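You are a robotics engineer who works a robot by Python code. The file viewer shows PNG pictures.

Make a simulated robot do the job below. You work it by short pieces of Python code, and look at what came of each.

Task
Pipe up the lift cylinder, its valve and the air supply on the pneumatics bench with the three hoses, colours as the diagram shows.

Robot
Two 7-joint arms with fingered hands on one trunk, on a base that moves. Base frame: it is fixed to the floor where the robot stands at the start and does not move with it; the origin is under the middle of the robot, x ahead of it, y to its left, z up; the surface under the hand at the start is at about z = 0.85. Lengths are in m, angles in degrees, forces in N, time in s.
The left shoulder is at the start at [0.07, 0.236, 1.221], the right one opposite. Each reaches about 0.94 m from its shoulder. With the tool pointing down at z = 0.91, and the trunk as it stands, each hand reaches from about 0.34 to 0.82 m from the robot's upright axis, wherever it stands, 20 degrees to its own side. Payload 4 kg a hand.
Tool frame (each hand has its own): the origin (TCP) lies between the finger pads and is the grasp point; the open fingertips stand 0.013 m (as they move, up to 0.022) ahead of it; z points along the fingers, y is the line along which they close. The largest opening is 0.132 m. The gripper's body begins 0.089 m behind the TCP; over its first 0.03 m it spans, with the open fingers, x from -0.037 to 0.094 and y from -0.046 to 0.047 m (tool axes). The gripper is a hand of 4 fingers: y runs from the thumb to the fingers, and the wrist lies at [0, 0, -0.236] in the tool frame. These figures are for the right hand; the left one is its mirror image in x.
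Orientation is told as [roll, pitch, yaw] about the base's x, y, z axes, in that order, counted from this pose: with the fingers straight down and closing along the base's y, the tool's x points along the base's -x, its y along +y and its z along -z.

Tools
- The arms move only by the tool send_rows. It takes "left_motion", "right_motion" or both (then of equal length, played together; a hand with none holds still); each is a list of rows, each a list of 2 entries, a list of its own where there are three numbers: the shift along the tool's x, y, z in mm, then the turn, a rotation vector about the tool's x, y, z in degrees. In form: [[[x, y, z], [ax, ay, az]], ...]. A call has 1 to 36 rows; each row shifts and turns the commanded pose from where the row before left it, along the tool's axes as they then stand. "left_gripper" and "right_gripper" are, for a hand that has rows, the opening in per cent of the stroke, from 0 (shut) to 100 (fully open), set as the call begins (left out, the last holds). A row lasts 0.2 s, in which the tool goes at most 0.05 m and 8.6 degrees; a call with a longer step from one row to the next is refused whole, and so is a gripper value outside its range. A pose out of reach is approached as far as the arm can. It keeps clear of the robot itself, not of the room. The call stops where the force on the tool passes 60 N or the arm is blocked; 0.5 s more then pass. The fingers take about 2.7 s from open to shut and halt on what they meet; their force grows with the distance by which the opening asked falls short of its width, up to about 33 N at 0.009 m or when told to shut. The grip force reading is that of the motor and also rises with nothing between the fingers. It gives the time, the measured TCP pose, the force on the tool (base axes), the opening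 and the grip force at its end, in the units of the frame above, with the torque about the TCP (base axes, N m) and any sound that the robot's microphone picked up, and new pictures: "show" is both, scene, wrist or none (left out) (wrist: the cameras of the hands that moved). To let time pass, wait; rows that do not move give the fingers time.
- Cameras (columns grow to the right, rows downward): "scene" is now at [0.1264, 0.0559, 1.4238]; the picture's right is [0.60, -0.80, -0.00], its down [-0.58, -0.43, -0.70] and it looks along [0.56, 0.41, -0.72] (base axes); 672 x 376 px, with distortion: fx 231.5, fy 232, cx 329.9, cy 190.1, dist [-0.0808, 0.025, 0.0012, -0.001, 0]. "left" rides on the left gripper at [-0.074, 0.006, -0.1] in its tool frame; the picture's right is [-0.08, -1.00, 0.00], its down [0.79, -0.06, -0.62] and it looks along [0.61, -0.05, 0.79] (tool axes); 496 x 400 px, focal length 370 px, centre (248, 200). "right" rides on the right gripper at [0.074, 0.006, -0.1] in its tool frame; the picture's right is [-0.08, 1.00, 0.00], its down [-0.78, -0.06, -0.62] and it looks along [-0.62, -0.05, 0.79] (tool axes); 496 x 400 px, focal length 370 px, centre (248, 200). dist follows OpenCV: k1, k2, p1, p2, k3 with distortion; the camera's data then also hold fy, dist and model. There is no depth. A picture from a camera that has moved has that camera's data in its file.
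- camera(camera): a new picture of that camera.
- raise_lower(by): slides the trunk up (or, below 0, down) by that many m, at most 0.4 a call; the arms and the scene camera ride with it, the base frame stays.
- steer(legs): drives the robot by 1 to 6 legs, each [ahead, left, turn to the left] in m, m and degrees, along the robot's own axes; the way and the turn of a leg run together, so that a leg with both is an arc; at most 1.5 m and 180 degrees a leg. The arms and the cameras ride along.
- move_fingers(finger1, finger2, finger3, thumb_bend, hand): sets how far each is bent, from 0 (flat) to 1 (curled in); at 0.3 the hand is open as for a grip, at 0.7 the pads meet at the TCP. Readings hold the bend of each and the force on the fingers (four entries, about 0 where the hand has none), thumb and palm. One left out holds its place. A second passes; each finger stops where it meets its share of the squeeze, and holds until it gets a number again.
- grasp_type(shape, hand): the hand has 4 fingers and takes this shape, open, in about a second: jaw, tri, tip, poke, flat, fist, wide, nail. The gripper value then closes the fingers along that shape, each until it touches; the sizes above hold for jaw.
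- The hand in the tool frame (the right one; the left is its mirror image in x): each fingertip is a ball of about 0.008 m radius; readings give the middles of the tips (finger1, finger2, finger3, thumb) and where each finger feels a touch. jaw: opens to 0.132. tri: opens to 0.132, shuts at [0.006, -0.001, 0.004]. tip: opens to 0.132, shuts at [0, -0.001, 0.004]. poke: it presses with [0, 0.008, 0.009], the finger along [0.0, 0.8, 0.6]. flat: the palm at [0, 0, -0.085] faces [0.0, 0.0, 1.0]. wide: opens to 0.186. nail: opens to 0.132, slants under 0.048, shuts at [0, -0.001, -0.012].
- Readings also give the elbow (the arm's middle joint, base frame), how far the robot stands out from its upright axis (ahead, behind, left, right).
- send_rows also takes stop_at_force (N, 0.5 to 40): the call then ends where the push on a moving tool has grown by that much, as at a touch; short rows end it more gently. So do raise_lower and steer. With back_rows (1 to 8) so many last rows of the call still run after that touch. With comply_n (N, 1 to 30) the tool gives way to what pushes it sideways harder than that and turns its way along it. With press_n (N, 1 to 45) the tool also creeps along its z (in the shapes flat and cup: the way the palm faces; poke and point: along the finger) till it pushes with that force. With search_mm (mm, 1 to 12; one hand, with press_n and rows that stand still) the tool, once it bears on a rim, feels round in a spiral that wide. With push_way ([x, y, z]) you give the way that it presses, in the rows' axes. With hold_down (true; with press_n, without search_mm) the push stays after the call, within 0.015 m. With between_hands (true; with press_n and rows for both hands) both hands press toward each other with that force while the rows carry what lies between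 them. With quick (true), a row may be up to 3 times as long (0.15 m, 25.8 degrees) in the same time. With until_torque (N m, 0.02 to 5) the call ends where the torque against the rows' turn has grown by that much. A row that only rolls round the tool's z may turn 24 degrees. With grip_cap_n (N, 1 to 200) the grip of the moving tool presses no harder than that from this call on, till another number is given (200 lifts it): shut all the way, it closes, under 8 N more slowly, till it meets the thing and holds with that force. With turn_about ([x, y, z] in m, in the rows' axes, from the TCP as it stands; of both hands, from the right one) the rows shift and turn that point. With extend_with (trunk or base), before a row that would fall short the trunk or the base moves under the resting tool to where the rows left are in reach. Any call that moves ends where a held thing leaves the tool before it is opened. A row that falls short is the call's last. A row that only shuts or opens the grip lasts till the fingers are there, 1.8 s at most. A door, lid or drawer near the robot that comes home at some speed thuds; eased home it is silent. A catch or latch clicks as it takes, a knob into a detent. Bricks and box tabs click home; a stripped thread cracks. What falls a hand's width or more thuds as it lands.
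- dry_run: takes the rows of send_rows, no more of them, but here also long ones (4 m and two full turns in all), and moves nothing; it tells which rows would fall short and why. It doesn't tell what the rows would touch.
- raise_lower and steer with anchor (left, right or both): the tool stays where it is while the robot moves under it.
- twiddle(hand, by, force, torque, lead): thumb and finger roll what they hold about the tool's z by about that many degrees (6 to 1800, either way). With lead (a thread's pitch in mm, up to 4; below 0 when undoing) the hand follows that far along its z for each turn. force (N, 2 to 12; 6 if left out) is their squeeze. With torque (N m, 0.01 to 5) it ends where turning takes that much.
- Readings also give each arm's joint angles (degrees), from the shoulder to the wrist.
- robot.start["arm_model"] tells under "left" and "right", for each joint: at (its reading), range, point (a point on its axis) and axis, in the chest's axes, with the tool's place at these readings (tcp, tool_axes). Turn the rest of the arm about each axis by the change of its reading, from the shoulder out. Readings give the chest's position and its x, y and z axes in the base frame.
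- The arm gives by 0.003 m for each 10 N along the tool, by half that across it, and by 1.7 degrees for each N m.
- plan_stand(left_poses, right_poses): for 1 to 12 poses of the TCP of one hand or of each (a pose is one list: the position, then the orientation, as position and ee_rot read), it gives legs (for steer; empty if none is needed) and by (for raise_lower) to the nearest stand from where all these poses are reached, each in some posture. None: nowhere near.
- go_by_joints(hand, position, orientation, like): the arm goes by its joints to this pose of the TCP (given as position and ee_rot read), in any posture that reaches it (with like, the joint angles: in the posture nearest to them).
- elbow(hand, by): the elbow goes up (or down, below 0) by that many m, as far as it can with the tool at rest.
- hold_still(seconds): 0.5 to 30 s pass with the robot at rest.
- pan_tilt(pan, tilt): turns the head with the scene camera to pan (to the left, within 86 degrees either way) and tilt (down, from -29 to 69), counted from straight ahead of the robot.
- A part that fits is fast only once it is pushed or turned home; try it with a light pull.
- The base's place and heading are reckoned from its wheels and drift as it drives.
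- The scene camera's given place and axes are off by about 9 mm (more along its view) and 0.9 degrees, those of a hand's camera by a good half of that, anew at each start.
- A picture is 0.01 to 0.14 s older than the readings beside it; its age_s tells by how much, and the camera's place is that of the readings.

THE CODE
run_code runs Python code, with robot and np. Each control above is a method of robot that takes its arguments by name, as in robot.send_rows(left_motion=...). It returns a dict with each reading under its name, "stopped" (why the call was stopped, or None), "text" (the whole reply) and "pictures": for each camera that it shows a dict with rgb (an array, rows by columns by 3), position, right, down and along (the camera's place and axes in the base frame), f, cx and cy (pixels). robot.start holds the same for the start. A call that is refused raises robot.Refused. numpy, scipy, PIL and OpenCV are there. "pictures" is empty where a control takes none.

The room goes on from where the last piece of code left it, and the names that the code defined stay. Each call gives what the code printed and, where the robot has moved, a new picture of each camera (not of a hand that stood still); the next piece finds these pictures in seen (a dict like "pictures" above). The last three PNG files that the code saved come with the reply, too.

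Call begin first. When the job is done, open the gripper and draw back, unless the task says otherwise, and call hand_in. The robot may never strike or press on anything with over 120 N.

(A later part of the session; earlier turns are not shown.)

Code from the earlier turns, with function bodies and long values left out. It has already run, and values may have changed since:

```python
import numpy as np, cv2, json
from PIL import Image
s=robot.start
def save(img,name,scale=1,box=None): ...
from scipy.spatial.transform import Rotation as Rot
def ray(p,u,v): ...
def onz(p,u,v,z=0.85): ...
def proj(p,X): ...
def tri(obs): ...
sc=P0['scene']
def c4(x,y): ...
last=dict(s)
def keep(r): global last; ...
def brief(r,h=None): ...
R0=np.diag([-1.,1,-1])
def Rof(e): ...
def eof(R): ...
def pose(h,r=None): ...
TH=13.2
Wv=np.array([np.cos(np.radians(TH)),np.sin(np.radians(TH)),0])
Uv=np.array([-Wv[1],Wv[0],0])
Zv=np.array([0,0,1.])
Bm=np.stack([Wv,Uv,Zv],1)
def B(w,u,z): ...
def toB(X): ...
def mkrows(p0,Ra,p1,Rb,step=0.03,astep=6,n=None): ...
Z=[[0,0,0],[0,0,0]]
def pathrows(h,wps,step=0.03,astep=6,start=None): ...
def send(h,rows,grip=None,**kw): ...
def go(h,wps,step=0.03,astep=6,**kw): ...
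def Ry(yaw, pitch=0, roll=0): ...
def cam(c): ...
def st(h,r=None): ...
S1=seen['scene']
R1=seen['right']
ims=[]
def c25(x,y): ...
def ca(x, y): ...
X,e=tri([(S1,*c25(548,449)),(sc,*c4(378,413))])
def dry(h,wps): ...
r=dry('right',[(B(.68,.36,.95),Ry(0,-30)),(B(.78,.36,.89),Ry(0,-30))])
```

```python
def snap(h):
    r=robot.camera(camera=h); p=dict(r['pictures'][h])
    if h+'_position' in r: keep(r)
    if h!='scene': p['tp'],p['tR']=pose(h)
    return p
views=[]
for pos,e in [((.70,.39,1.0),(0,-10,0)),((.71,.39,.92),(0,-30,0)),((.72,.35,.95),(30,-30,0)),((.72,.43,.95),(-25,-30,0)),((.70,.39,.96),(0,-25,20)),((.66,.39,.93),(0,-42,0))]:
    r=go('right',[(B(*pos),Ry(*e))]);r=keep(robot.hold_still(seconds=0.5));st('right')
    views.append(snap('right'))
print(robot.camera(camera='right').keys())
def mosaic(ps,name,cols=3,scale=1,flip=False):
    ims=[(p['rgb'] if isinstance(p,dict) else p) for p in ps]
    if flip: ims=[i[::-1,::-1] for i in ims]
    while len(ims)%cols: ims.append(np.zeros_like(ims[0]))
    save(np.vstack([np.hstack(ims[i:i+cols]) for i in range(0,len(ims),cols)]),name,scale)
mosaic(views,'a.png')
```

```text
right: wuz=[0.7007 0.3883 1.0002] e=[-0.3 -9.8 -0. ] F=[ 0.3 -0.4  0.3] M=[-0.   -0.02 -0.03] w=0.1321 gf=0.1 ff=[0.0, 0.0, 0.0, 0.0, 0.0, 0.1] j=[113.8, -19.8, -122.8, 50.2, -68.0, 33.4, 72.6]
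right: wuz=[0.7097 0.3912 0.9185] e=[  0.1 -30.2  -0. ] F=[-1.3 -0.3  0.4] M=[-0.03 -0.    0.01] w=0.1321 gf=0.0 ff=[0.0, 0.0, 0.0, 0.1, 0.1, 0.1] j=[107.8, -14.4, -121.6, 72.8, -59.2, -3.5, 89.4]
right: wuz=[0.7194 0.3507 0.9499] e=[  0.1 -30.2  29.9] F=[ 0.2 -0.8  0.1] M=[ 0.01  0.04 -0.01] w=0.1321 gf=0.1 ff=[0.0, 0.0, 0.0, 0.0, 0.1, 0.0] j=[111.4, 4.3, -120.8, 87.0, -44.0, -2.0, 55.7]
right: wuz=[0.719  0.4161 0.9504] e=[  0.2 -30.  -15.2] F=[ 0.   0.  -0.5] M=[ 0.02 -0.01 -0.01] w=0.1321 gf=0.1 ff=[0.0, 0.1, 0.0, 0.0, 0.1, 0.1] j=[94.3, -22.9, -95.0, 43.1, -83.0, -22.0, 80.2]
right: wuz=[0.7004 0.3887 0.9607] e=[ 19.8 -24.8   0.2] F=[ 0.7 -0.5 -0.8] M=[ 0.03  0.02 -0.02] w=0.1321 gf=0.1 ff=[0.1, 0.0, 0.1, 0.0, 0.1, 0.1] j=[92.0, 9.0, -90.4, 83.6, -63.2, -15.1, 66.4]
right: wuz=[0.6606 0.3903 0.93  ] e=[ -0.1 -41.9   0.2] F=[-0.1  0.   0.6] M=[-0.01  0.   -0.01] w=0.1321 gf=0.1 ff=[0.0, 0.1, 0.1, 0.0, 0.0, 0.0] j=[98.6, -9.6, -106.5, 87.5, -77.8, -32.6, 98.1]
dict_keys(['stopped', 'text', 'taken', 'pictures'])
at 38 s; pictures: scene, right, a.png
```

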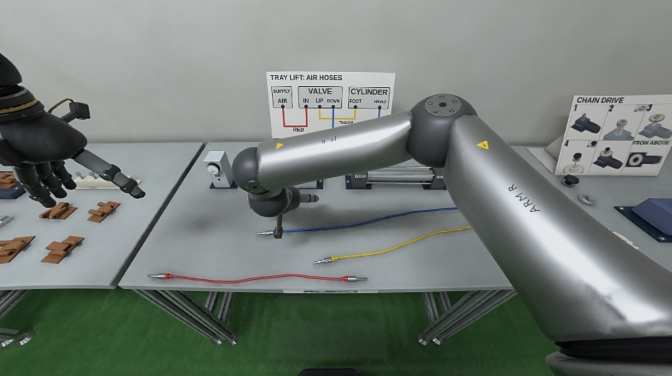

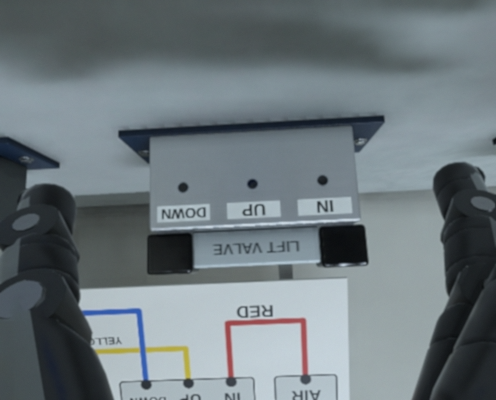

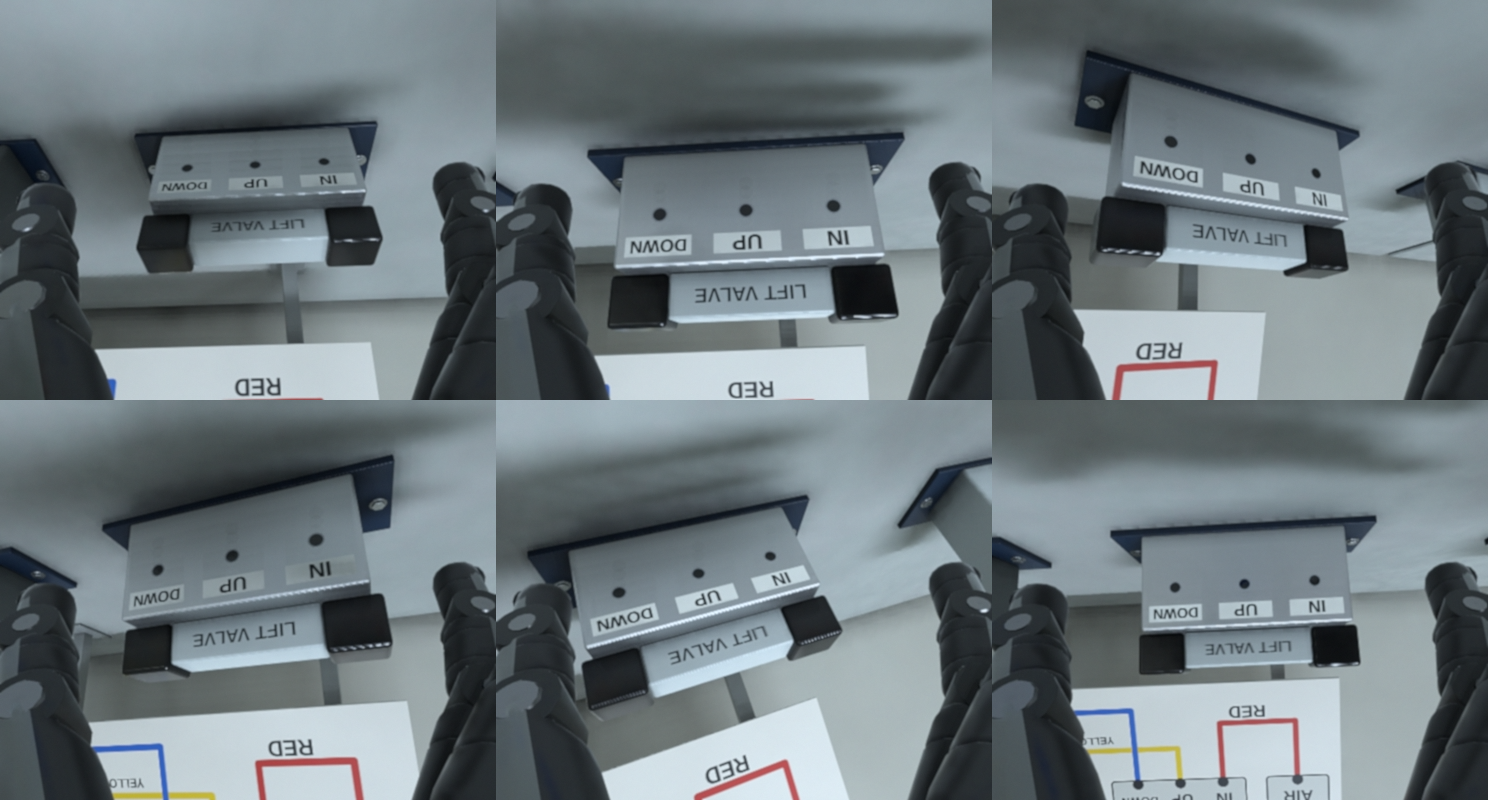

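```python
from scipy.optimize import least_squares
def blob(img,u,v,r=11):
    g=img.astype(float).mean(2)
    for it in range(3):
        x0,y0=int(round(u)),int(round(v))
        pa=g[y0-r:y0+r+1,x0-r:x0+r+1];yy,xx=np.mgrid[-r:r+1,-r:r+1]
        d=np.hypot(xx,yy);ring=(d>r-2)&(d<=r)
        bg=np.median(pa[ring]);lo=np.percentile(pa[d<r-2],3)
        w=np.clip((bg-pa)/(bg-lo),0,1);w=np.clip((w-0.25)/0.4,0,1)*(d<r-1)
        u=x0+(w*xx).sum()/w.sum();v=y0+(w*yy).sum()/w.sum()
    return u,v,np.sqrt(w.sum()/np.pi)*2
guess=[[(187,168),(255,164),(323,161)],[(659-496,214),(745-496,210),(833-496,205)],[(1170-992,141),(1250-992,158),(1315-992,172)],
[(157,169),(232,155),(316,139)],[(619-496,192),(698-496,173),(769-496,155)],[(1174-992,187),(1244-992,183),(1314-992,180)]]
obsR=[]
for p,g in zip(views,guess):
    for n,(u,v) in zip(['DOWN','UP','IN'],g):
        b=blob(p['rgb'],u,v,9);obsR.append((p,n,b[0],b[1]));print(n,np.round(b,1),end=' ')
    print()
for n,(u,v) in zip(['DOWN','UP','IN'],[(285,227),(328.5,225),(372.5,223)]):
    b=blob(R1['rgb'],u,v,5);obsR.append((R1,n,b[0],b[1]))
def corr(p,x):
    # correction in the camera frame
    M=np.stack([p['right'],p['down'],p['along']],1)
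    U_,_,V_=np.linalg.svd(M);M=U_@V_
    q=dict(p);q['position']=np.array(p['position'])+M@x[:3]
    M2=M@Rot.from_rotvec(x[3:6]).as_matrix();q['right'],q['down'],q['along']=M2.T
    q['cx']=p['cx']-.5;q['cy']=p['cy']-.5
    return q
def bundle(obs,x0=None,fix=False):
    names=sorted({o[1] for o in obs})
    X0=[tri([(p,u,v) for p,m,u,v in obs if m==n])[0] for n in names]
    def f(z):
        res=[]
        for p,n,u,v in obs:
            i=names.index(n);res+=list((proj(corr(p,z[:6]),z[6+3*i:9+3*i])-[u,v])/0.6)
        return np.r_[res,z[:3]/0.004,z[3:6]/np.radians(0.5)]
    so=least_squares(f,np.r_[np.zeros(6),np.ravel(X0)],x_scale=0.001)
    cov=np.linalg.inv(so.jac.T@so.jac);sd=np.sqrt(np.diag(cov))
    print('rms px',0.6*np.sqrt(np.mean(so.fun[:-6]**2)),'cam',so.x[:3]*1000,np.degrees(so.x[3:6]),'sd',sd[:3]*1000,np.degrees(sd[3:6]))
    out={}
    for i,n in enumerate(names):
        out[n]=so.x[6+3*i:9+3*i];print(n,toB(out[n]),'raw',toB(X0[i]),'sd',sd[6+3*i:9+3*i]*1000)
    return so.x[:6],out,so
calR,PR,so=bundle(obsR)
print((so.fun[:-6]*.6).reshape(-1,6).round(1))
for p in views: print(p['tR'].T@(p['position']-p['tp']),p['tR'].T@p['along'])
```

```text
DOWN [186.8 167.7   8.5] UP [254.6 164.4   8.4] IN [323.5 161.2   8.3] 
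DOWN [163.3 214.   12.5] UP [249.5 209.8  12.4] IN [337.  205.5  12.6] 
DOWN [178.5 141.2  12.2] UP [258.  158.6  10.4] IN [323.7 172.8   9. ] 
DOWN [157.5 169.6  10.6] UP [231.6 155.4  11.8] IN [315.6 139.4  13. ] 
DOWN [122.4 192.1  11.4] UP [202.  173.   10.4] IN [273.9 155.7   9.6] 
DOWN [182.7 187.    9.9] UP [252.  183.5   9.7] IN [322.1 179.9  10. ] 
rms px 0.5777655622987331 cam [  0.0594  -6.7153 -14.1864] [ 0.4341  0.1134 -0.0502] sd [0.7468 1.0562 1.1683] [0.149  0.1269 0.2304]
DOWN [0.7776 0.3416 0.8916] raw [0.782  0.3425 0.8996] sd [0.5271 0.6818 0.8695]
IN [0.7789 0.4407 0.8923] raw [0.7825 0.4357 0.9008] sd [0.5653 0.6746 0.8631]
UP [0.7782 0.3912 0.8919] raw [0.7822 0.3892 0.9002] sd [0.5426 0.638  0.8447]
[[ 0.7 -1.2  0.6 -1.3  0.5 -1.4]
 [ 0.7  0.4  0.3  0.4 -0.1  0.4]
 [-0.1 -0.  -0.4  0.2 -0.6  0.4]
 [-0.3  0.3 -0.4  0.1 -0.5 -0.1]
 [ 0.   0.4 -0.   0.6 -0.1  0.8]
 [-0.6 -0.5  0.1 -0.7  0.7 -0.8]
 [-0.8  0.6 -0.3  0.6  0.3  0.6]]
[ 0.0714  0.0071 -0.1012] [-0.6169 -0.0469  0.7857]
[ 0.0735  0.0073 -0.0996] [-0.6131 -0.0474  0.7886]
[ 0.0711  0.0072 -0.1002] [-0.614  -0.0485  0.7878]
[ 0.0715  0.0077 -0.0998] [-0.6129 -0.0463  0.7888]
[ 0.0724  0.0065 -0.099 ] [-0.6155 -0.0439  0.7869]
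[ 0.0733  0.0072 -0.099 ] [-0.6155 -0.047   0.7867]
at 38 s; pictures: none, as the robot has not moved
```

```python
FL=np.diag([-1.,-1,1])
def RH(h,yaw,pitch=0,roll=0):
    return Ry(yaw,pitch,roll)@(FL if h=='left' else np.eye(3))
def st(h,r=None):
    r=r or last
    p,R=pose(h,r); e=eof(Bm.T@R@(FL if h=='left' else np.eye(3)))
    print(f"{h}: wuz={toB(p)} e={e.round(1)} F={toB(r[h+'_contact_force']).round(1)} M={toB(r[h+'_moment']).round(2)} w={r[h+'_width']} gf={r[h+'_gripper_force']} ff={r[h+'_finger forces']} j={r[h+'_joint angles']}")
r=go('right',[(B(.62,.33,1.0),Ry(0,-25)),(B(.52,-.12,1.08),Ry(0,-20))],step=.04);st('right')
r=keep(robot.grasp_type(shape='tip',hand='left'))
wps=[(B(.52,.65,1.08),Ry(90,0)),(B(.56,.55,1.03),RH('left',0,-15)),(B(.70,.39,1.0),RH('left',0,-15))]
r=dry('left',wps)
```

```text
right: wuz=[ 0.5196 -0.1183  1.0781] e=[  0. -20.  -0.] F=[0.9 0.1 0. ] M=[ 0.03 -0.01 -0.02] w=0.1321 gf=0.1 ff=[0.1, 0.1, 0.0, 0.0, 0.1, 0.0] j=[162.9, 75.0, -139.6, 128.7, -84.0, 10.7, 48.4]
left hand would fall short: row 6 (row 6: joint 1, 2 at its end (1 is at the shoulder); short by 0.059 m and 0.0 degrees; another posture of the arm reaches the last pose; with extend_with the robot looks for a place from which the rows are in reach)
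left fingertips at the last pose, as now bent (base frame): [[0.59, 0.437, 1.003], [0.609, 0.468, 0.995], [0.633, 0.448, 1.015], [0.574, 0.614, 0.997]]
at 43 s; pictures: scene, right
```

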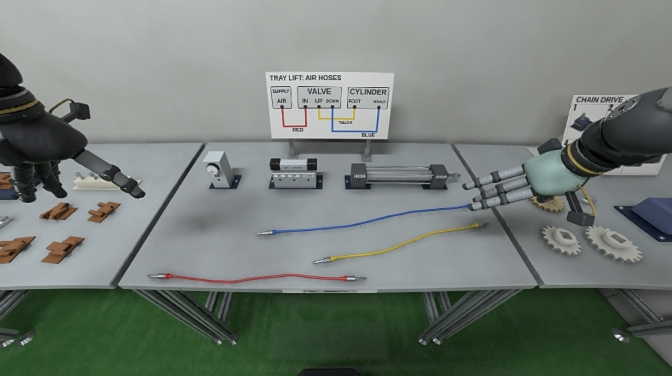

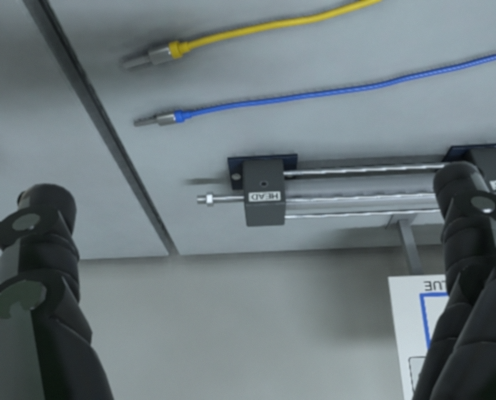

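```python
AM=robot.start['arm_model']
def fk(h,q):
    m=AM[h];T=np.eye(3);t=np.zeros(3);pts=[]
    for i in range(7):
        a=np.array(m['axis'][i]);a=a/np.linalg.norm(a);p=np.array(m['point'][i])
        pts.append(T@p+t)
        Ri=Rot.from_rotvec(a*np.radians(q[i]-m['at'][i])).as_matrix()
        t=t+T@(p-Ri@p);T=T@Ri
    return T@np.array(m['tcp'])+t,T@np.array(m['tool_axes']).T,pts
def chest(r=None):
    r=r or last
    return np.array(r['chest position']),np.array(r['chest axes']).T
c,C=chest()
for h in['left','right']:
    p,R,_=fk(h,last[h+'_joint angles']);print(c+C@p,last[h+'_position'],eof(C@R),last[h+'_ee_rot'])
def ik(h,P,R,q0,dc=np.zeros(3),wm=0.02):
    c,C=chest();c=c+dc
    Pl=C.T@(P-c);Rl=C.T@R
    rg=np.array(AM[h]['range']);mid=rg.mean(1);hw=(rg[:,1]-rg[:,0])/2
    def f(q):
        p,Rq,_=fk(h,q)
        return np.r_[(p-Pl)*10,Rot.from_matrix(Rl.T@Rq).as_rotvec()*2,wm*((q-mid)/hw)**3]
    so=least_squares(f,np.clip(q0,rg[:,0]+1,rg[:,1]-1),bounds=(rg[:,0],rg[:,1]),x_scale=50,max_nfev=40)
    q=so.x;err=np.linalg.norm(so.fun[:6]);marg=np.min(np.minimum(q-rg[:,0],rg[:,1]-q))
    return q,err,marg,toB(c+C@fk(h,q)[2][3])
import time;t0=time.time()
poses={'pickBL':(B(.604,.44,.857),RH('left',99,-28)),'DOWN':(B(.76,.342,.892),RH('left',0,-28)),'mid':(B(.65,.40,.92),RH('left',50,-28))}
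for dz in [0,.12,.22]:
  for du in [0,-.15]:
    for n,(P,R) in poses.items():
        for q0 in ([60,40,-60,80,0,0,0],[60,40,-60,80,0,0,120]):
            q,e,m,el=ik('left',P,R,np.array(q0,float),B(0,du,dz))
            print(dz,du,n,q.round(0),round(e,3),round(m),el.round(2))
print(time.time()-t0)
```

```text
[0.3127 0.7926 1.1348] [0.3154, 0.7965, 1.1328] [ 0.026  -0.0919 12.8483] [0.0, 0.0, 12.9]
[ 0.5299 -0.0001  1.0792] [0.5329, 0.0035, 1.078] [  0.2044 -20.2444  13.222 ] [0.1, -20.0, 13.2]
0 0 pickBL [  24.   13.  -33.  102.    0. -115.   33.] 0.734 0 [0.3  0.57 0.92]
0 0 pickBL [ 106.    0. -135.   82.  -77.   20.  172.] 0.0 0 [0.48 0.48 1.29]
0 0 DOWN [ 89.  19. -97.  80. -68. -24.  59.] 0.001 16 [0.48 0.59 1.21]
0 0 DOWN [  96.   18. -108.   82.  -63.  -18.   63.] 0.0 21 [0.48 0.58 1.24]
0 0 mid [  32.   12.  -37.  107.    0. -115.  -10.] 0.297 0 [0.34 0.56 0.94]
0 0 mid [ 116.    4. -130.   97.  -71.    3.  137.] 0.0 13 [0.46 0.5  1.35]
0 -0.15 pickBL [  18.   22.  -18.  105.    0. -115.   19.] 0.504 0 [0.27 0.48 0.92]
0 -0.15 pickBL [ 108.   21. -137.   90.  -77.    9.  162.] 0.0 7 [0.46 0.46 1.3 ]
0 -0.15 DOWN [  92.   39. -102.   89.  -61.  -19.   47.] 0.0 23 [0.43 0.55 1.22]
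0 -0.15 DOWN [  92.   39. -102.   89.  -61.  -19.   47.] 0.0 23 [0.43 0.55 1.23]
0 -0.15 mid [ 116.   28. -132.  106.  -72.   -9.  123.] 0.0 12 [0.43 0.49 1.34]
0 -0.15 mid [ 116.   28. -132.  106.  -72.   -9.  123.] 0.0 12 [0.43 0.49 1.34]
0.12 0 pickBL [  27.    8.  -37.   80.    0. -115.   38.] 0.07 0 [0.32 0.53 1.04]
0.12 0 pickBL [  86.   -0. -129.   65.  -79.    6.  165.] 0.0 5 [0.48 0.48 1.3 ]
0.12 0 DOWN [ 47.  14. -48.  71. -58. -62.   9.] 0.0 26 [0.41 0.56 1.12]
0.12 0 DOWN [ 69.  18. -86.  70. -58. -38.  40.] 0.0 26 [0.46 0.58 1.22]
0.12 0 mid [  30.   13.  -46.   95.    6. -108.   -6.] 0.0 7 [0.33 0.56 1.05]
0.12 0 mid [  96.    5. -127.   86.  -73.  -12.  133.] 0.0 11 [0.49 0.51 1.36]
0.12 -0.15 pickBL [  21.   20.  -26.   87.    3. -112.   23.] 0.0 3 [0.29 0.46 1.04]
0.12 -0.15 pickBL [  87.   21. -128.   75.  -77.   -4.  156.] 0.0 7 [0.47 0.45 1.31]
0.12 -0.15 DOWN [ 66.  37. -81.  79. -54. -33.  27.] 0.0 30 [0.41 0.54 1.22]
0.12 -0.15 DOWN [ 66.  37. -81.  79. -54. -33.  27.] 0.0 30 [0.41 0.54 1.22]
0.12 -0.15 mid [  94.   30. -121.   96.  -73.  -25.  118.] 0.001 11 [0.45 0.51 1.34]
0.12 -0.15 mid [  95.   30. -124.   96.  -71.  -24.  119.] 0.0 13 [0.46 0.5  1.35]
0.22 0 pickBL [  27.    5.  -42.   63.    7. -101.   36.] 0.0 14 [0.32 0.51 1.14]
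0.22 0 pickBL [ 40.  -0. -32.  40. -75. -94. 107.] 0.001 9 [0.38 0.49 1.19]
0.22 0 DOWN [ 46.  13. -61.  59. -36. -51.  -0.] 0.0 36 [0.4  0.56 1.21]
0.22 0 DOWN [ 51.  14. -70.  58. -40. -46.   9.] 0.0 37 [0.41 0.56 1.23]
0.22 0 mid [ 27.  13. -49.  83.   3. -94.   1.] 0.0 21 [0.31 0.56 1.14]
0.22 0 mid [  71.    9. -106.   69.  -78.  -37.  116.] 0.001 6 [0.47 0.53 1.32]
0.22 -0.15 pickBL [ 21.  16. -25.  70. -16. -97.  42.] 0.0 18 [0.29 0.44 1.14]
0.22 -0.15 pickBL [  67.   19. -109.   53.  -77.  -21.  141.] 0.0 7 [0.45 0.44 1.3 ]
0.22 -0.15 DOWN [ 47.  31. -64.  66. -40. -39.   2.] 0.0 44 [0.38 0.51 1.24]
0.22 -0.15 DOWN [ 48.  31. -67.  66. -40. -38.   4.] 0.0 44 [0.38 0.51 1.24]
0.22 -0.15 mid [ 53.  33. -74.  80. -78. -56.  89.] 0.001 6 [0.39 0.52 1.26]
0.22 -0.15 mid [  72.   31. -106.   82.  -69.  -39.  103.] 0.0 15 [0.43 0.51 1.34]
5.3106465339660645
at 43 s; pictures: none, as the robot has not moved
```

```python
r=keep(robot.raise_lower(by=0.2));st('left');st('right');print(r['trunk travel left (down, up)'],r['chest position'])
P=B(.60,.52,1.12);R=RH('left',0,-30)
q,e,m,el=ik('left',P,R,np.array([45,15,-55,80,-20,-70,0.]));print(q.round(0),e,m,el)
try:
    r=keep(robot.go_by_joints(hand='left',position=P.tolist(),orientation=eof(R).tolist(),like=q.tolist()));print(r['stopped']);st('left')
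except robot.Refused as ex: print('refused',ex)
```

```text
left: wuz=[0.4892 0.7037 1.3329] e=[  0.1   0.  179.7] F=[0.6 0.1 1.2] M=[-0.07  0.03  0.  ] w=0.1321 gf=0.1 ff=[0.0, 0.0, 0.0, 0.1, 0.0, 0.0] j=[-4.2, 135.3, 9.9, 111.8, -72.6, 42.5, -145.5]
right: wuz=[ 0.519  -0.1191  1.2769] e=[  0.1 -20.   -0. ] F=[ 0.2 -0.1  0.4] M=[ 0.03 -0.02 -0.02] w=0.1321 gf=0.1 ff=[0.0, 0.0, 0.1, 0.1, 0.0, 0.0] j=[163.1, 75.0, -139.8, 128.7, -84.0, 10.8, 48.4]
[-0.9, 0.04] [0.0091, 0.281, 1.4198]
[   9.   12.   -9.  130.   26. -108. -102.] 0.0002860617565707901 6.522287339204652 [0.2235 0.5744 1.0891]
None
left: wuz=[0.5997 0.5192 1.1205] e=[  0.1 -30.   -0. ] F=[ 0.3 -0.7 -0.1] M=[-0.01  0.   -0.01] w=0.1321 gf=0.1 ff=[0.0, 0.0, 0.0, 0.1, 0.0, 0.0] j=[19.3, 33.3, -32.4, 128.7, 64.8, -112.8, -111.7]
at 51 s; pictures: scene, right, left
```

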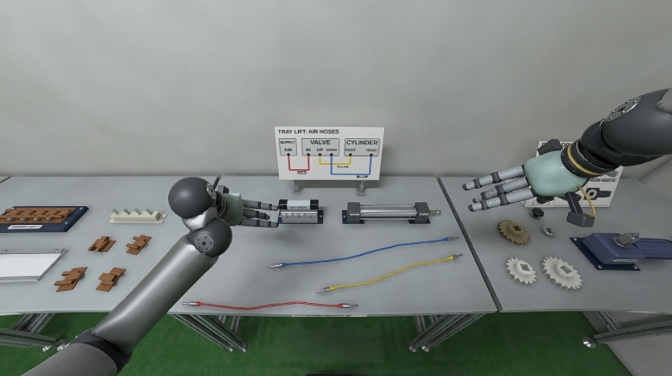

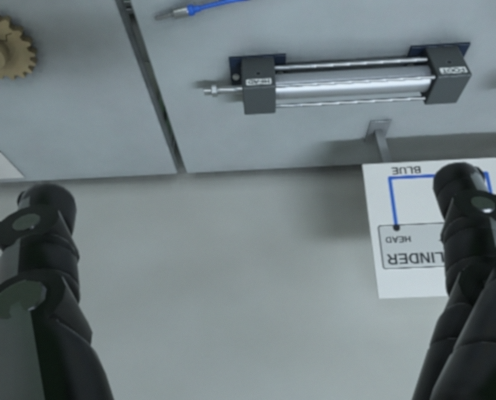

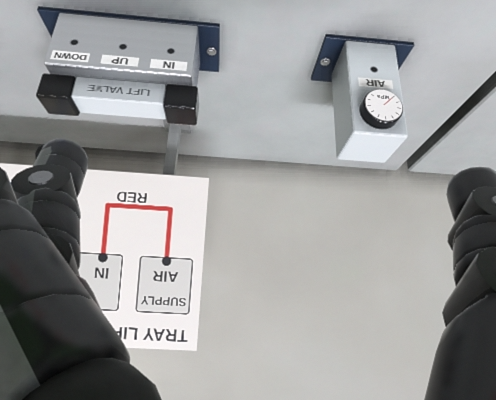

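```python
vL=[snap('left')]
for pos,e in [((.70,.41,1.0),(0,-10,0)),((.71,.39,.92),(0,-30,0)),((.72,.36,.95),(30,-30,0)),((.72,.43,.95),(-30,-30,0)),((.71,.39,.96),(0,-25,-20)),((.70,.36,.93),(0,-42,0)),((.74,.35,.92),(0,-28,0)),((.68,.39,.97),(0,-25,20))]:
    r=go('left',[(B(*pos),RH('left',*e))]);r=keep(robot.hold_still(seconds=0.6));st('left')
    vL.append(snap('left'))
mosaic(vL,'a.png')
```

```text
left: wuz=[0.7009 0.4106 0.9996] e=[-0.1 -9.9 -0.3] F=[-0.2  0.6  0.9] M=[-0.03 -0.01  0.02] w=0.1321 gf=0.0 ff=[0.0, 0.0, 0.0, 0.0, 0.0, 0.0] j=[33.3, 2.7, -29.9, 79.8, 57.5, -106.3, -119.2]
left: wuz=[0.711  0.3895 0.9198] e=[  0.  -29.9   0.3] F=[-0.1 -0.2 -0.6] M=[0.01 0.01 0.  ] w=0.1321 gf=0.1 ff=[0.1, 0.0, 0.0, 0.0, 0.0, 0.0] j=[13.3, -3.3, -19.2, 87.2, 26.5, -70.4, -96.9]
left: wuz=[0.7185 0.36   0.9498] e=[  0.  -30.3  30.2] F=[-0.6  0.6 -0.6] M=[-0.   -0.01  0.01] w=0.1321 gf=0.0 ff=[0.0, 0.1, 0.0, 0.0, 0.0, 0.0] j=[31.6, -1.0, -48.6, 71.7, 63.4, -82.3, -77.3]
left: wuz=[0.7205 0.4295 0.9509] e=[ -0.3 -30.3 -29.8] F=[0.3 0.7 1.3] M=[-0.02 -0.03  0.01] w=0.1321 gf=0.1 ff=[0.1, 0.1, 0.0, 0.0, 0.0, 0.0] j=[18.5, -5.8, 13.3, 86.1, -47.3, -75.6, -83.8]
left: wuz=[0.7083 0.3914 0.9597] e=[-19.5 -24.6  -0.5] F=[ 0.1 -0.1 -0.9] M=[-0.01 -0.03  0.  ] w=0.1321 gf=0.0 ff=[0.0, 0.0, 0.1, 0.0, 0.0, 0.0] j=[21.8, -5.1, 12.8, 83.1, -67.3, -73.9, -37.2]
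left: wuz=[0.7003 0.3594 0.9289] e=[ -0.2 -42.3   0.3] F=[0.9 0.3 0.2] M=[-0.01  0.01  0.02] w=0.1321 gf=0.1 ff=[0.0, 0.0, 0.0, 0.1, 0.0, 0.0] j=[22.0, 21.9, -51.1, 93.6, 6.9, -63.9, -41.4]
left: wuz=[0.7419 0.3507 0.9195] e=[  0.1 -28.   -0. ] F=[-0.6 -0.3  0.5] M=[ 0.03  0.   -0.01] w=0.1321 gf=0.0 ff=[0.0, 0.0, 0.0, 0.0, 0.0, 0.0] j=[26.1, 6.5, -30.6, 77.6, -14.6, -72.0, -44.9]
left: wuz=[0.6783 0.3903 0.971 ] e=[ 19.8 -25.1   0.2] F=[-0.1  0.  -0.4] M=[ 0.02  0.03 -0.04] w=0.1321 gf=0.1 ff=[0.0, 0.0, 0.0, 0.0, 0.0, 0.1] j=[29.8, 13.4, -46.2, 90.4, -8.6, -98.2, -36.2]
at 71 s; pictures: scene, left, a.png
```

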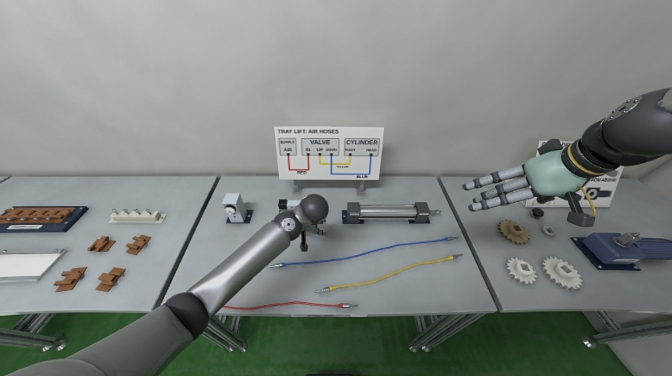

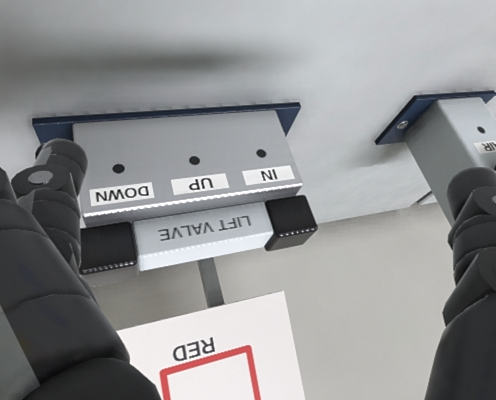

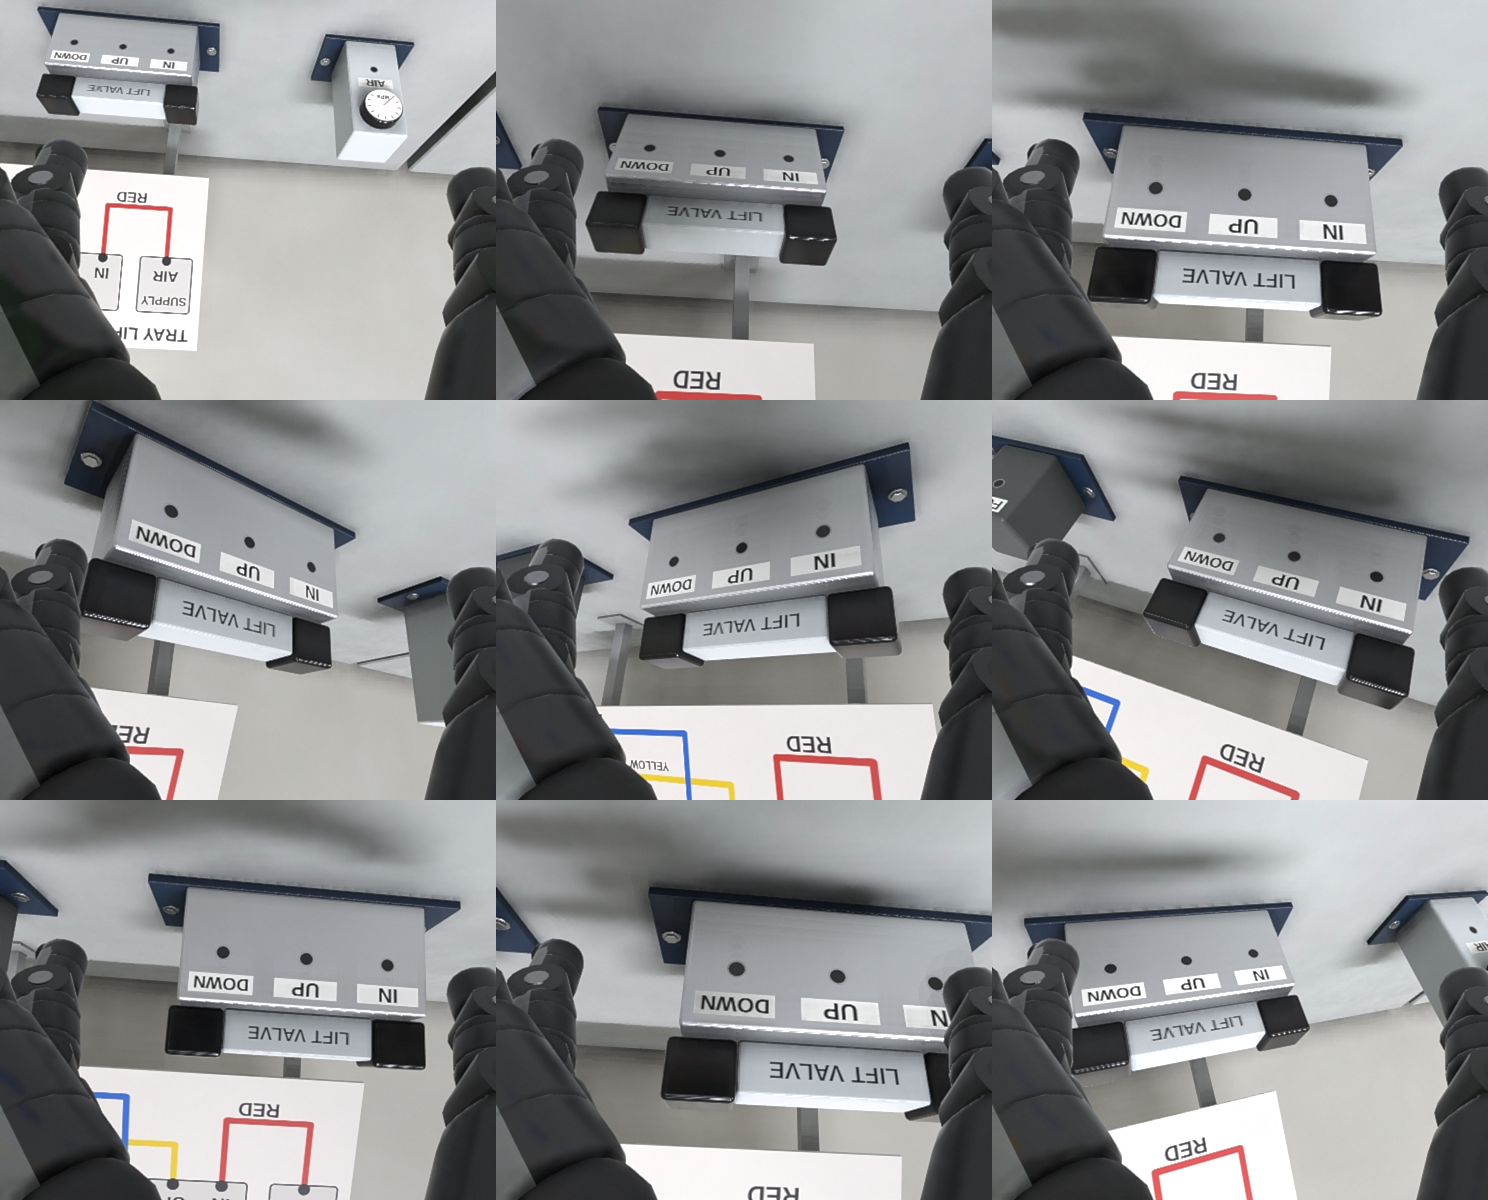

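```python
g=[[(74,42),(123,47),(171,51)],[(650,147),(720,153),(789,158)],[(1155,188),(1244,194),(1331,201)],[(171,511),(249,542),(311,567)],[(673,561),(741,548),(823,531)],[(1219,537),(1294,556),(1377,576)],[(223,952),(306,959),(387,965)],[(737,969),(837,976),None],[(1110,968),(1186,960),(1253,953)]]
obsL=[]
for i,(p,gg) in enumerate(zip(vL,g)):
    for n,uv in zip(['DOWN','UP','IN'],gg):
        if uv is None: continue
        b=blob(p['rgb'],uv[0]%496,uv[1]%400,7 if i==0 else 11);obsL.append((p,n,b[0],b[1]))
for p,u,v in [(vL[0],374,69),(vL[8],1473%496,130)]:
    b=blob(p['rgb'],u,v,7);obsL.append((p,'AIR',b[0],b[1]))
calL,PL,so=bundle(obsL)
print((so.fun[:-6]*.6).reshape(-1,2).round(1).tolist())
for p in vL: print(p['tR'].T@(p['position']-p['tp']),p['tR'].T@p['along'])
# version with the camera tied to the TCP reading
def tied(p,h):
    q=dict(p);sx=-1 if h=='left' else 1
    return q
```

```text
rms px 0.6613086011587765 cam [-8.7362  3.2273 -5.9643] [ 0.7324  0.2734 -0.4656] sd [0.7302 0.8654 0.7528] [0.1462 0.1595 0.154 ]
AIR [0.7775 0.6481 0.8943] raw [0.7821 0.6546 0.8962] sd [1.3065 1.203  0.9097]
DOWN [0.7771 0.3405 0.8944] raw [0.7785 0.3491 0.8927] sd [0.4434 0.4584 0.6329]
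IN [0.7774 0.4367 0.8942] raw [0.7784 0.4435 0.894 ] sd [0.4295 0.4601 0.6073]
UP [0.7775 0.3886 0.8942] raw [0.7787 0.3964 0.8932] sd [0.3964 0.4424 0.5923]
[[0.5, -0.2], [0.5, -0.1], [0.5, -0.3], [0.7, -0.3], [0.6, -0.3], [0.7, -0.5], [1.5, 0.9], [0.9, 0.9], [0.6, 1.1], [-0.3, -0.0], [-0.5, 0.1], [-0.1, 0.3], [-0.3, 0.4], [-0.2, 0.1], [-0.2, -0.3], [-0.3, -0.1], [-0.0, -0.2], [0.5, -0.4], [-1.9, -0.2], [-1.9, -0.2], [-1.5, -0.1], [0.9, -0.5], [1.1, -0.6], [-0.7, 0.1], [-0.7, 0.2], [-0.5, 0.2], [0.1, -0.4], [-0.1, 0.4]]
[-0.0726  0.0055 -0.1002] [ 0.6144 -0.0482  0.7876]
[-0.0722  0.0074 -0.1   ] [ 0.6131 -0.048   0.7886]
[-0.0753  0.0059 -0.1009] [ 0.615  -0.0477  0.787 ]
[-0.0728  0.0052 -0.1002] [ 0.6146 -0.0464  0.7874]
[-0.0742  0.0058 -0.0995] [ 0.6135 -0.0484  0.7883]
[-0.073   0.0056 -0.0992] [ 0.6152 -0.0492  0.7869]
[-0.0732  0.0037 -0.0997] [ 0.6157 -0.0464  0.7867]
[-0.0731  0.0064 -0.1002] [ 0.6156 -0.0481  0.7866]
[-0.0734  0.0052 -0.1002] [ 0.6152 -0.045   0.7871]
at 71 s; pictures: none, as the robot has not moved
```

```python
def corr(p,x):
    M=np.stack([p['right'],p['down'],p['along']],1)
    U_,_,V_=np.linalg.svd(M);M=U_@V_
    q=dict(p);q['position']=np.array(p['position'])+M@x[:3]
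    M2=M@Rot.from_rotvec(x[3:6]).as_matrix();q['right'],q['down'],q['along']=M2.T
    q['cx']=p['cx']-.5;q['cy']=p['cy']-.5
    if len(x)>6: q['f']=p['f']*(1+x[6])
    return q
def bundle2(obs,fs=0.02,mod=lambda p:p,ps=0.0006,rs=0.1):
    names=sorted({o[1] for o in obs});pics=[]
    for o in obs:
        if not any(o[0] is p for p in pics): pics.append(o[0])
    idx=[[o[0] is p for p in pics].index(True) for o in obs]
    X0=[tri([(p,u,v) for p,m,u,v in obs if m==n])[0] for n in names];N=len(names);K=len(pics)
    mp=[mod(p) for p in pics]
    def f(z):
        d=z[7+3*N:].reshape(K,6);cs=[corr(p,z[:7]+np.r_[d[k],0]) for k,p in enumerate(mp)]
        res=[]
        for (p,n,u,v),k in zip(obs,idx):
            i=names.index(n);res+=list((proj(cs[k],z[7+3*i:10+3*i])-[u,v])/0.2)
        return np.r_[res,z[:3]/0.005,z[3:6]/np.radians(0.5),z[6]/fs,d[:,:3].ravel()/ps,d[:,3:].ravel()/np.radians(rs)]
    so=least_squares(f,np.r_[np.zeros(7),np.ravel(X0),np.zeros(6*K)],x_scale=0.001)
    sd=np.sqrt(np.diag(np.linalg.inv(so.jac.T@so.jac)))
    print('cost',round(so.cost,1),'cam',so.x[:3]*1000,np.degrees(so.x[3:6]),so.x[6].round(4),'sd',(sd[:3]*1000).round(1),np.degrees(sd[3:6]).round(2),sd[6].round(4))
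    out={}
    for i,n in enumerate(names):
        out[n]=so.x[7+3*i:10+3*i];print('  ',n,toB(out[n]),'sd',(sd[7+3*i:10+3*i]*1000).round(1))
    return so.x[:7],out
def mount(vs):
    t=np.mean([p['tR'].T@(p['position']-p['tp']) for p in vs],0)
    M=np.mean([p['tR'].T@np.stack([p['right'],p['down'],p['along']],1) for p in vs],0)
    U_,_,V_=np.linalg.svd(M);return t,U_@V_
MT={'left':mount(vL),'right':mount(views)}
def tied(h):
    def m(p):
        if 'tp' not in p: return p
        q=dict(p);q['position']=p['tp']+p['tR']@MT[h][0];q['right'],q['down'],q['along']=(p['tR']@MT[h][1]).T;return q
    return m
for h,ob in(('left',obsL),('right',obsR)):
    print(h);bundle2(ob,1e-5);bundle2(ob,0.02);print('tied');bundle2(ob,0.02,tied(h))
ims=[]
for h,p,cal in(('left',vL[-1],calL),('right',views[-1],calR)):
    im=cv2.resize(p['rgb'],None,fx=2,fy=2,interpolation=cv2.INTER_CUBIC)
    tips=np.array(last[h+'_fingertips']);print(tips)
    for cc,col in((np.zeros(6),(255,0,0)),(cal,(0,255,0))):
        q=corr(tied(h)(p),cc)
        for t in tips:
            X=p['tp']+p['tR']@t;uv=proj(q,X);d=(X-q['position'])@q['along']
            cv2.circle(im,tuple(np.round(uv*2+.5).astype(int).tolist()),int(2*0.008/d*370),col,1)
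    ims.append(im)
save(np.vstack(ims),'a.png')
```

```text
left
cost 9.2 cam [-8.5219  2.0154 -5.6797] [ 0.4041  0.0651 -0.1232] -0.0 sd [1.2 1.4 1.2] [0.16 0.21 0.26] 0.0
   AIR [0.7805 0.6483 0.8947] sd [1.7 1.4 1.8]
   DOWN [0.777  0.3402 0.8942] sd [0.9 1.  1.3]
   IN [0.778  0.4362 0.8945] sd [0.9 1.  1.3]
   UP [0.7775 0.3882 0.8943] sd [0.9 1.  1.3]
cost 9.1 cam [-8.7736  1.834  -5.0676] [ 0.3563  0.1182 -0.1301] -0.0042 sd [1.4 1.5 1.9] [0.2  0.24 0.26] 0.0101
   AIR [0.7801 0.6487 0.8948] sd [2.  1.5 1.8]
   DOWN [0.777  0.3401 0.8942] sd [0.9 1.  1.3]
   IN [0.778  0.4362 0.8944] sd [0.9 1.  1.3]
   UP [0.7775 0.3881 0.8943] sd [0.9 1.  1.3]
tied
cost 8.9 cam [-8.1838  2.7097 -6.7763] [ 0.3714 -0.0444 -0.0855] 0.004 sd [1.4 1.5 1.9] [0.2  0.24 0.26] 0.0101
   AIR [0.7807 0.6478 0.896 ] sd [2.  1.5 1.8]
   DOWN [0.7771 0.3402 0.8951] sd [0.9 1.  1.3]
   IN [0.7782 0.4362 0.8954] sd [0.9 1.  1.3]
   UP [0.7777 0.3882 0.8952] sd [0.9 1.  1.3]
right
cost 7.7 cam [-1.3971 -4.8943 -6.9958] [ 0.0347  0.3446 -0.281 ] -0.0 sd [1.6 1.7 1.6] [0.19 0.2  0.34] 0.0
   DOWN [0.7794 0.3422 0.8955] sd [1.  1.3 1.6]
   IN [0.7803 0.4383 0.8959] sd [1.1 1.3 1.6]
   UP [0.7798 0.3903 0.8957] sd [1.  1.3 1.6]
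cost 6.8 cam [-0.4299 -5.0149 -5.8966] [ 0.033   0.1884 -0.2854] -0.0136 sd [1.8 1.7 1.8] [0.19 0.23 0.34] 0.0102
   DOWN [0.7793 0.3422 0.8953] sd [1.  1.3 1.6]
   IN [0.7803 0.4391 0.8957] sd [1.1 1.4 1.6]
   UP [0.7799 0.3906 0.8954] sd [1.  1.3 1.6]
tied
cost 3.8 cam [-2.4991 -3.1967 -6.9347] [ 0.2279  0.3202 -0.162 ] -0.004 sd [1.8 1.7 1.8] [0.19 0.23 0.34] 0.0103
   DOWN [0.7777 0.3411 0.8972] sd [1.  1.3 1.6]
   IN [0.7787 0.4367 0.8977] sd [1.1 1.4 1.6]
   UP [0.7782 0.3889 0.8974] sd [1.  1.3 1.6]
[[-0.023   0.1032 -0.0116]
 [-0.0006  0.0747  0.0053]
 [ 0.0231  0.1033 -0.0124]
 [ 0.0006 -0.0754  0.004 ]]
[[ 0.0233  0.1017 -0.0114]
 [ 0.0003  0.074   0.0056]
 [-0.023   0.1028 -0.0124]
 [ 0.0002 -0.0759  0.0042]]
at 71 s; pictures: a.png
```

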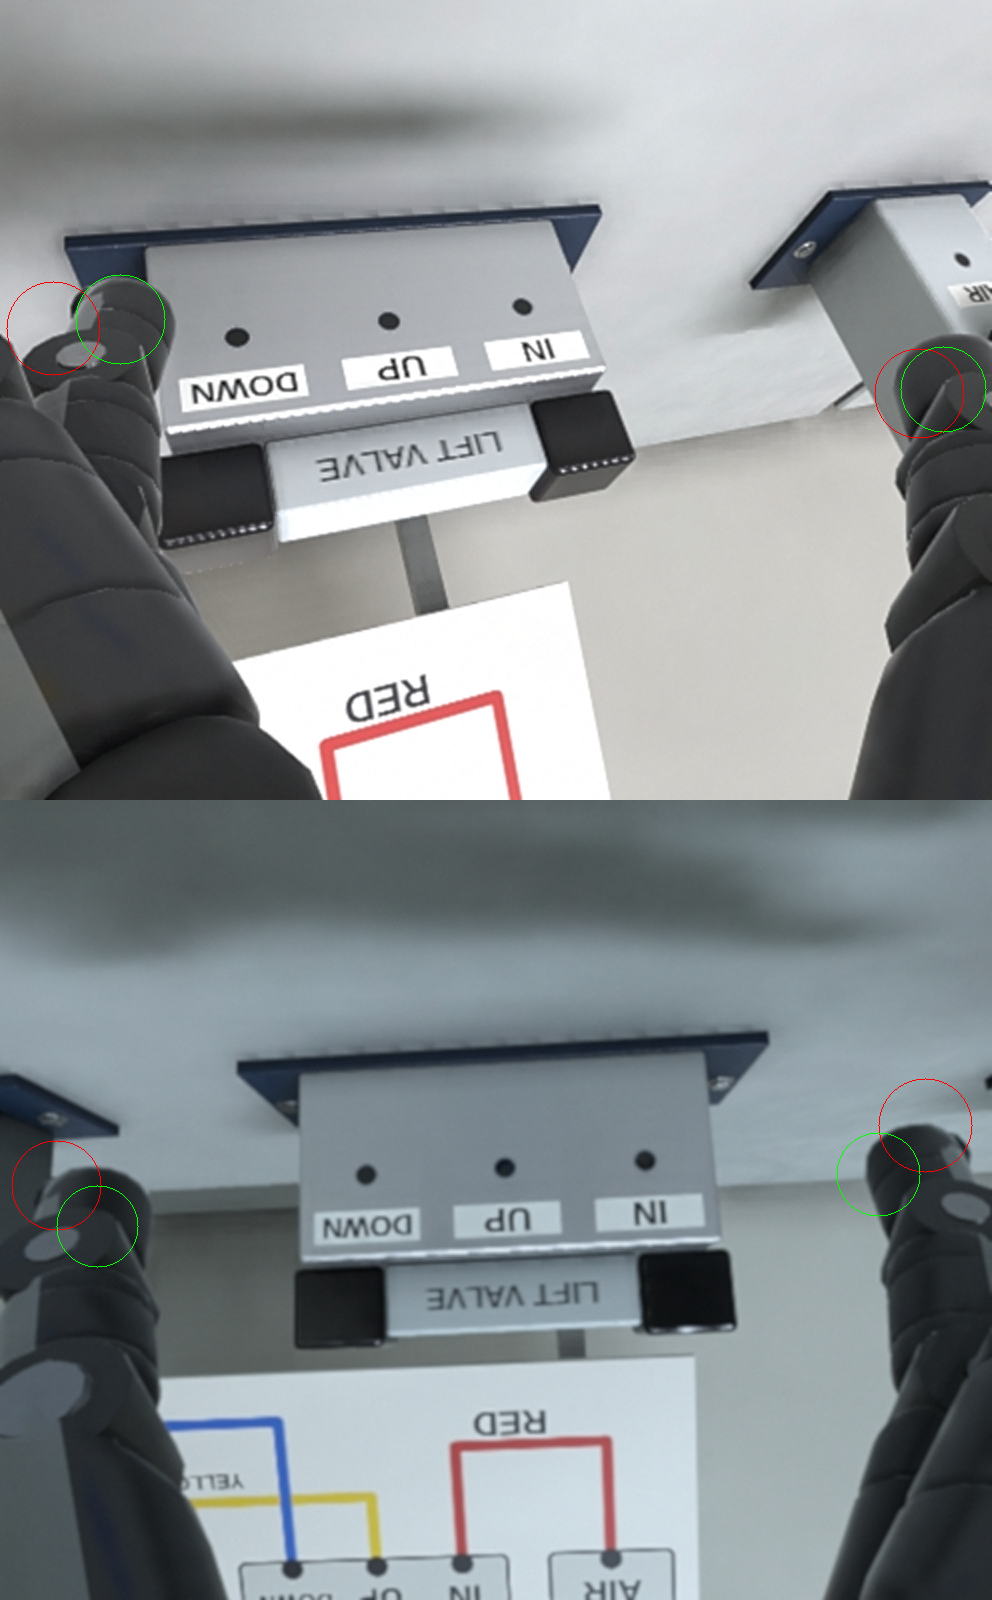

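```python
CAL={}
CAL['left'],PL=bundle2(obsL,1e-5,tied('left'));CAL['right'],PR=bundle2(obsR,1e-5,tied('right'))
def shot(h,wait=0.5):
    if wait: keep(robot.hold_still(seconds=wait))
    p=snap(h)
    return corr(tied(h)(p),CAL[h])
wps=[(B(.62,.42,.97),RH('left',50,-25)),(B(.604,.44,.95),RH('left',99,-10))]
dry('left',wps)
r=go('left',wps,grip=35);st('left');a=shot('left')
r=go('left',[(B(.604,.44,.90),RH('left',99,-28))]);st('left');b=shot('left')
mosaic([a,b],'a.png',2,1.6)
```

```text
cost 9.0 cam [-8.4257  2.5357 -6.1906] [ 0.3256  0.0063 -0.0921] 0.0 sd [1.2 1.4 1.2] [0.16 0.21 0.26] 0.0
   AIR [0.7803 0.6481 0.8961] sd [1.7 1.4 1.8]
   DOWN [0.7771 0.34   0.8951] sd [0.9 1.  1.3]
   IN [0.7782 0.4362 0.8954] sd [0.9 1.  1.3]
   UP [0.7777 0.3881 0.8952] sd [0.9 1.  1.3]
cost 3.9 cam [-2.7784 -3.1625 -7.2486] [ 0.2283  0.3653 -0.1605] -0.0 sd [1.6 1.7 1.6] [0.19 0.2  0.34] 0.0
   DOWN [0.7777 0.3411 0.8973] sd [1.  1.3 1.6]
   IN [0.7787 0.4364 0.8978] sd [1.1 1.3 1.6]
   UP [0.7782 0.3888 0.8975] sd [1.  1.3 1.6]
every row is in reach
left fingertips at the last pose, as now bent (base frame): [[0.593, 0.582, 0.958], [0.557, 0.595, 0.945], [0.576, 0.624, 0.966], [0.418, 0.539, 0.947]]
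left: wuz=[0.6054 0.4396 0.9509] e=[  0.1 -10.   98.8] F=[ 0.2 -1.   1. ] M=[-0.   -0.02  0.02] w=0.0467 gf=0.2 ff=[0.0, 0.1, 0.0, 0.0, 0.0, 0.0] j=[22.0, 9.2, -30.8, 91.0, 26.3, -114.1, 9.9]
left: wuz=[0.6037 0.44   0.9014] e=[  0.2 -28.1  99. ] F=[-0.5 -0.2 -0.3] M=[-0.   -0.02 -0.04] w=0.0467 gf=0.1 ff=[0.0, 0.0, 0.0, 0.1, 0.0, 0.1] j=[29.7, 9.0, -48.6, 74.3, 23.1, -112.8, 23.4]
at 77 s; pictures: scene, left, a.png
```

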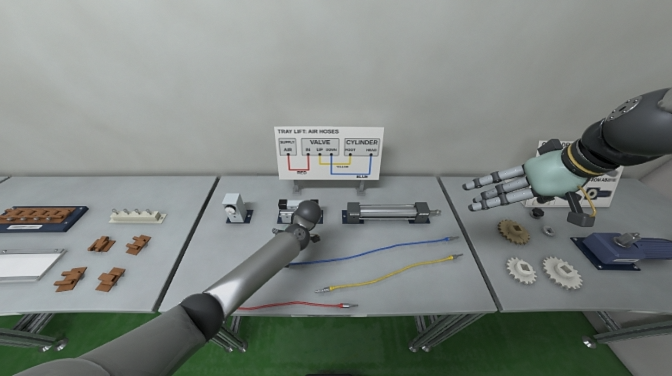

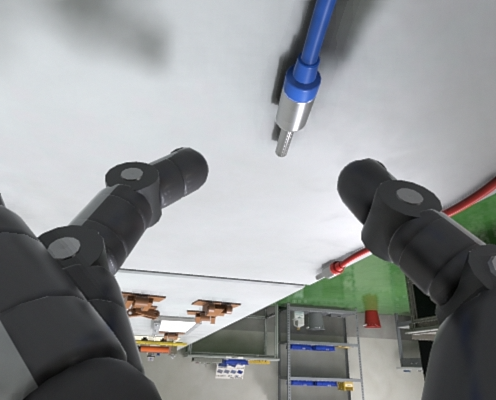

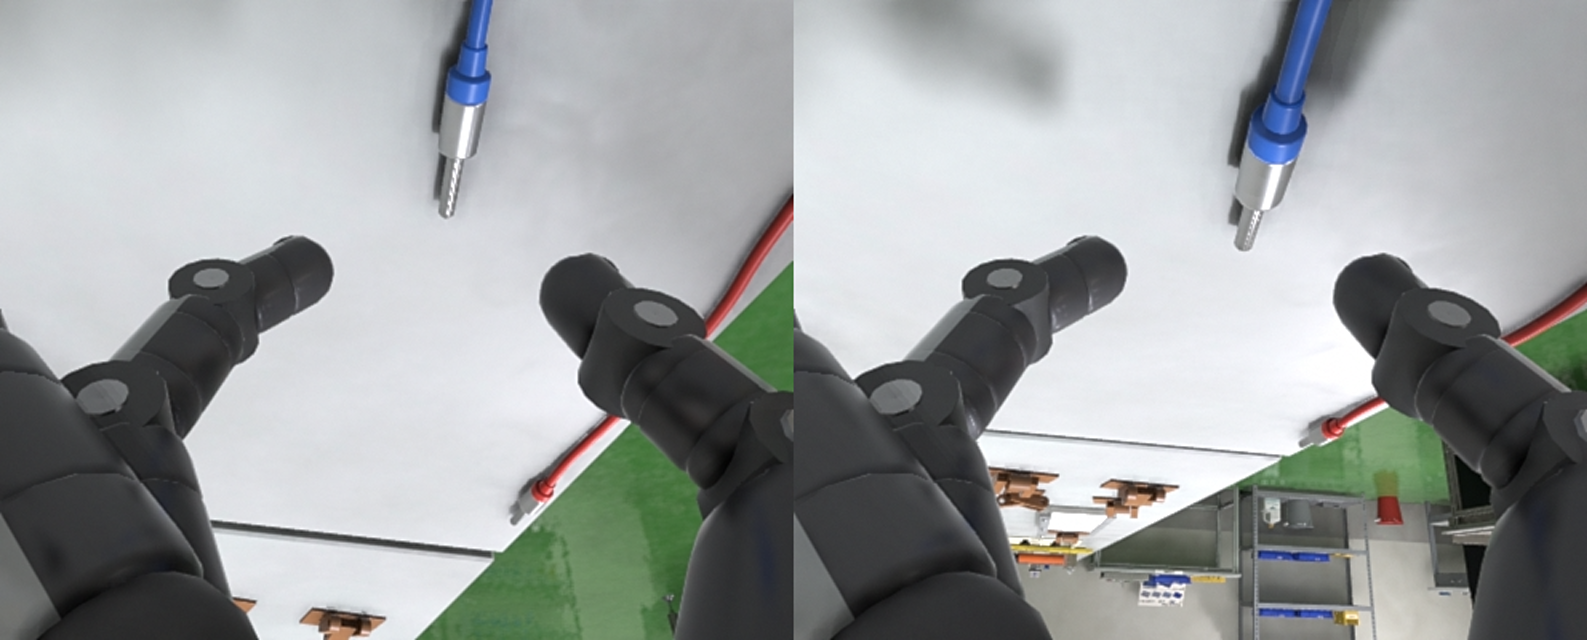

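```python
def zoom(p,box,sc=8,grid=10):
    x0,y0,x1,y1=box
    im=cv2.resize(p['rgb'][y0:y1,x0:x1],None,fx=sc,fy=sc,interpolation=cv2.INTER_CUBIC).copy()
    for x in range(-(-x0//grid)*grid,x1,grid):
        X=int((x-x0+.5)*sc);cv2.line(im,(X,0),(X,8),(255,0,255),1);cv2.putText(im,str(x),(X-14,22),0,0.4,(200,0,200),1)
    for y in range(-(-y0//grid)*grid,y1,grid):
        Y=int((y-y0+.5)*sc);cv2.line(im,(0,Y),(8,Y),(255,0,255),1);cv2.putText(im,str(y),(10,Y+4),0,0.4,(200,0,200),1)
    return im
Image.fromarray(np.hstack([zoom(a,(250,15,330,165)),zoom(b,(260,15,340,165))])).save('a.png')
```

```text
at 77 s; pictures: a.png
```

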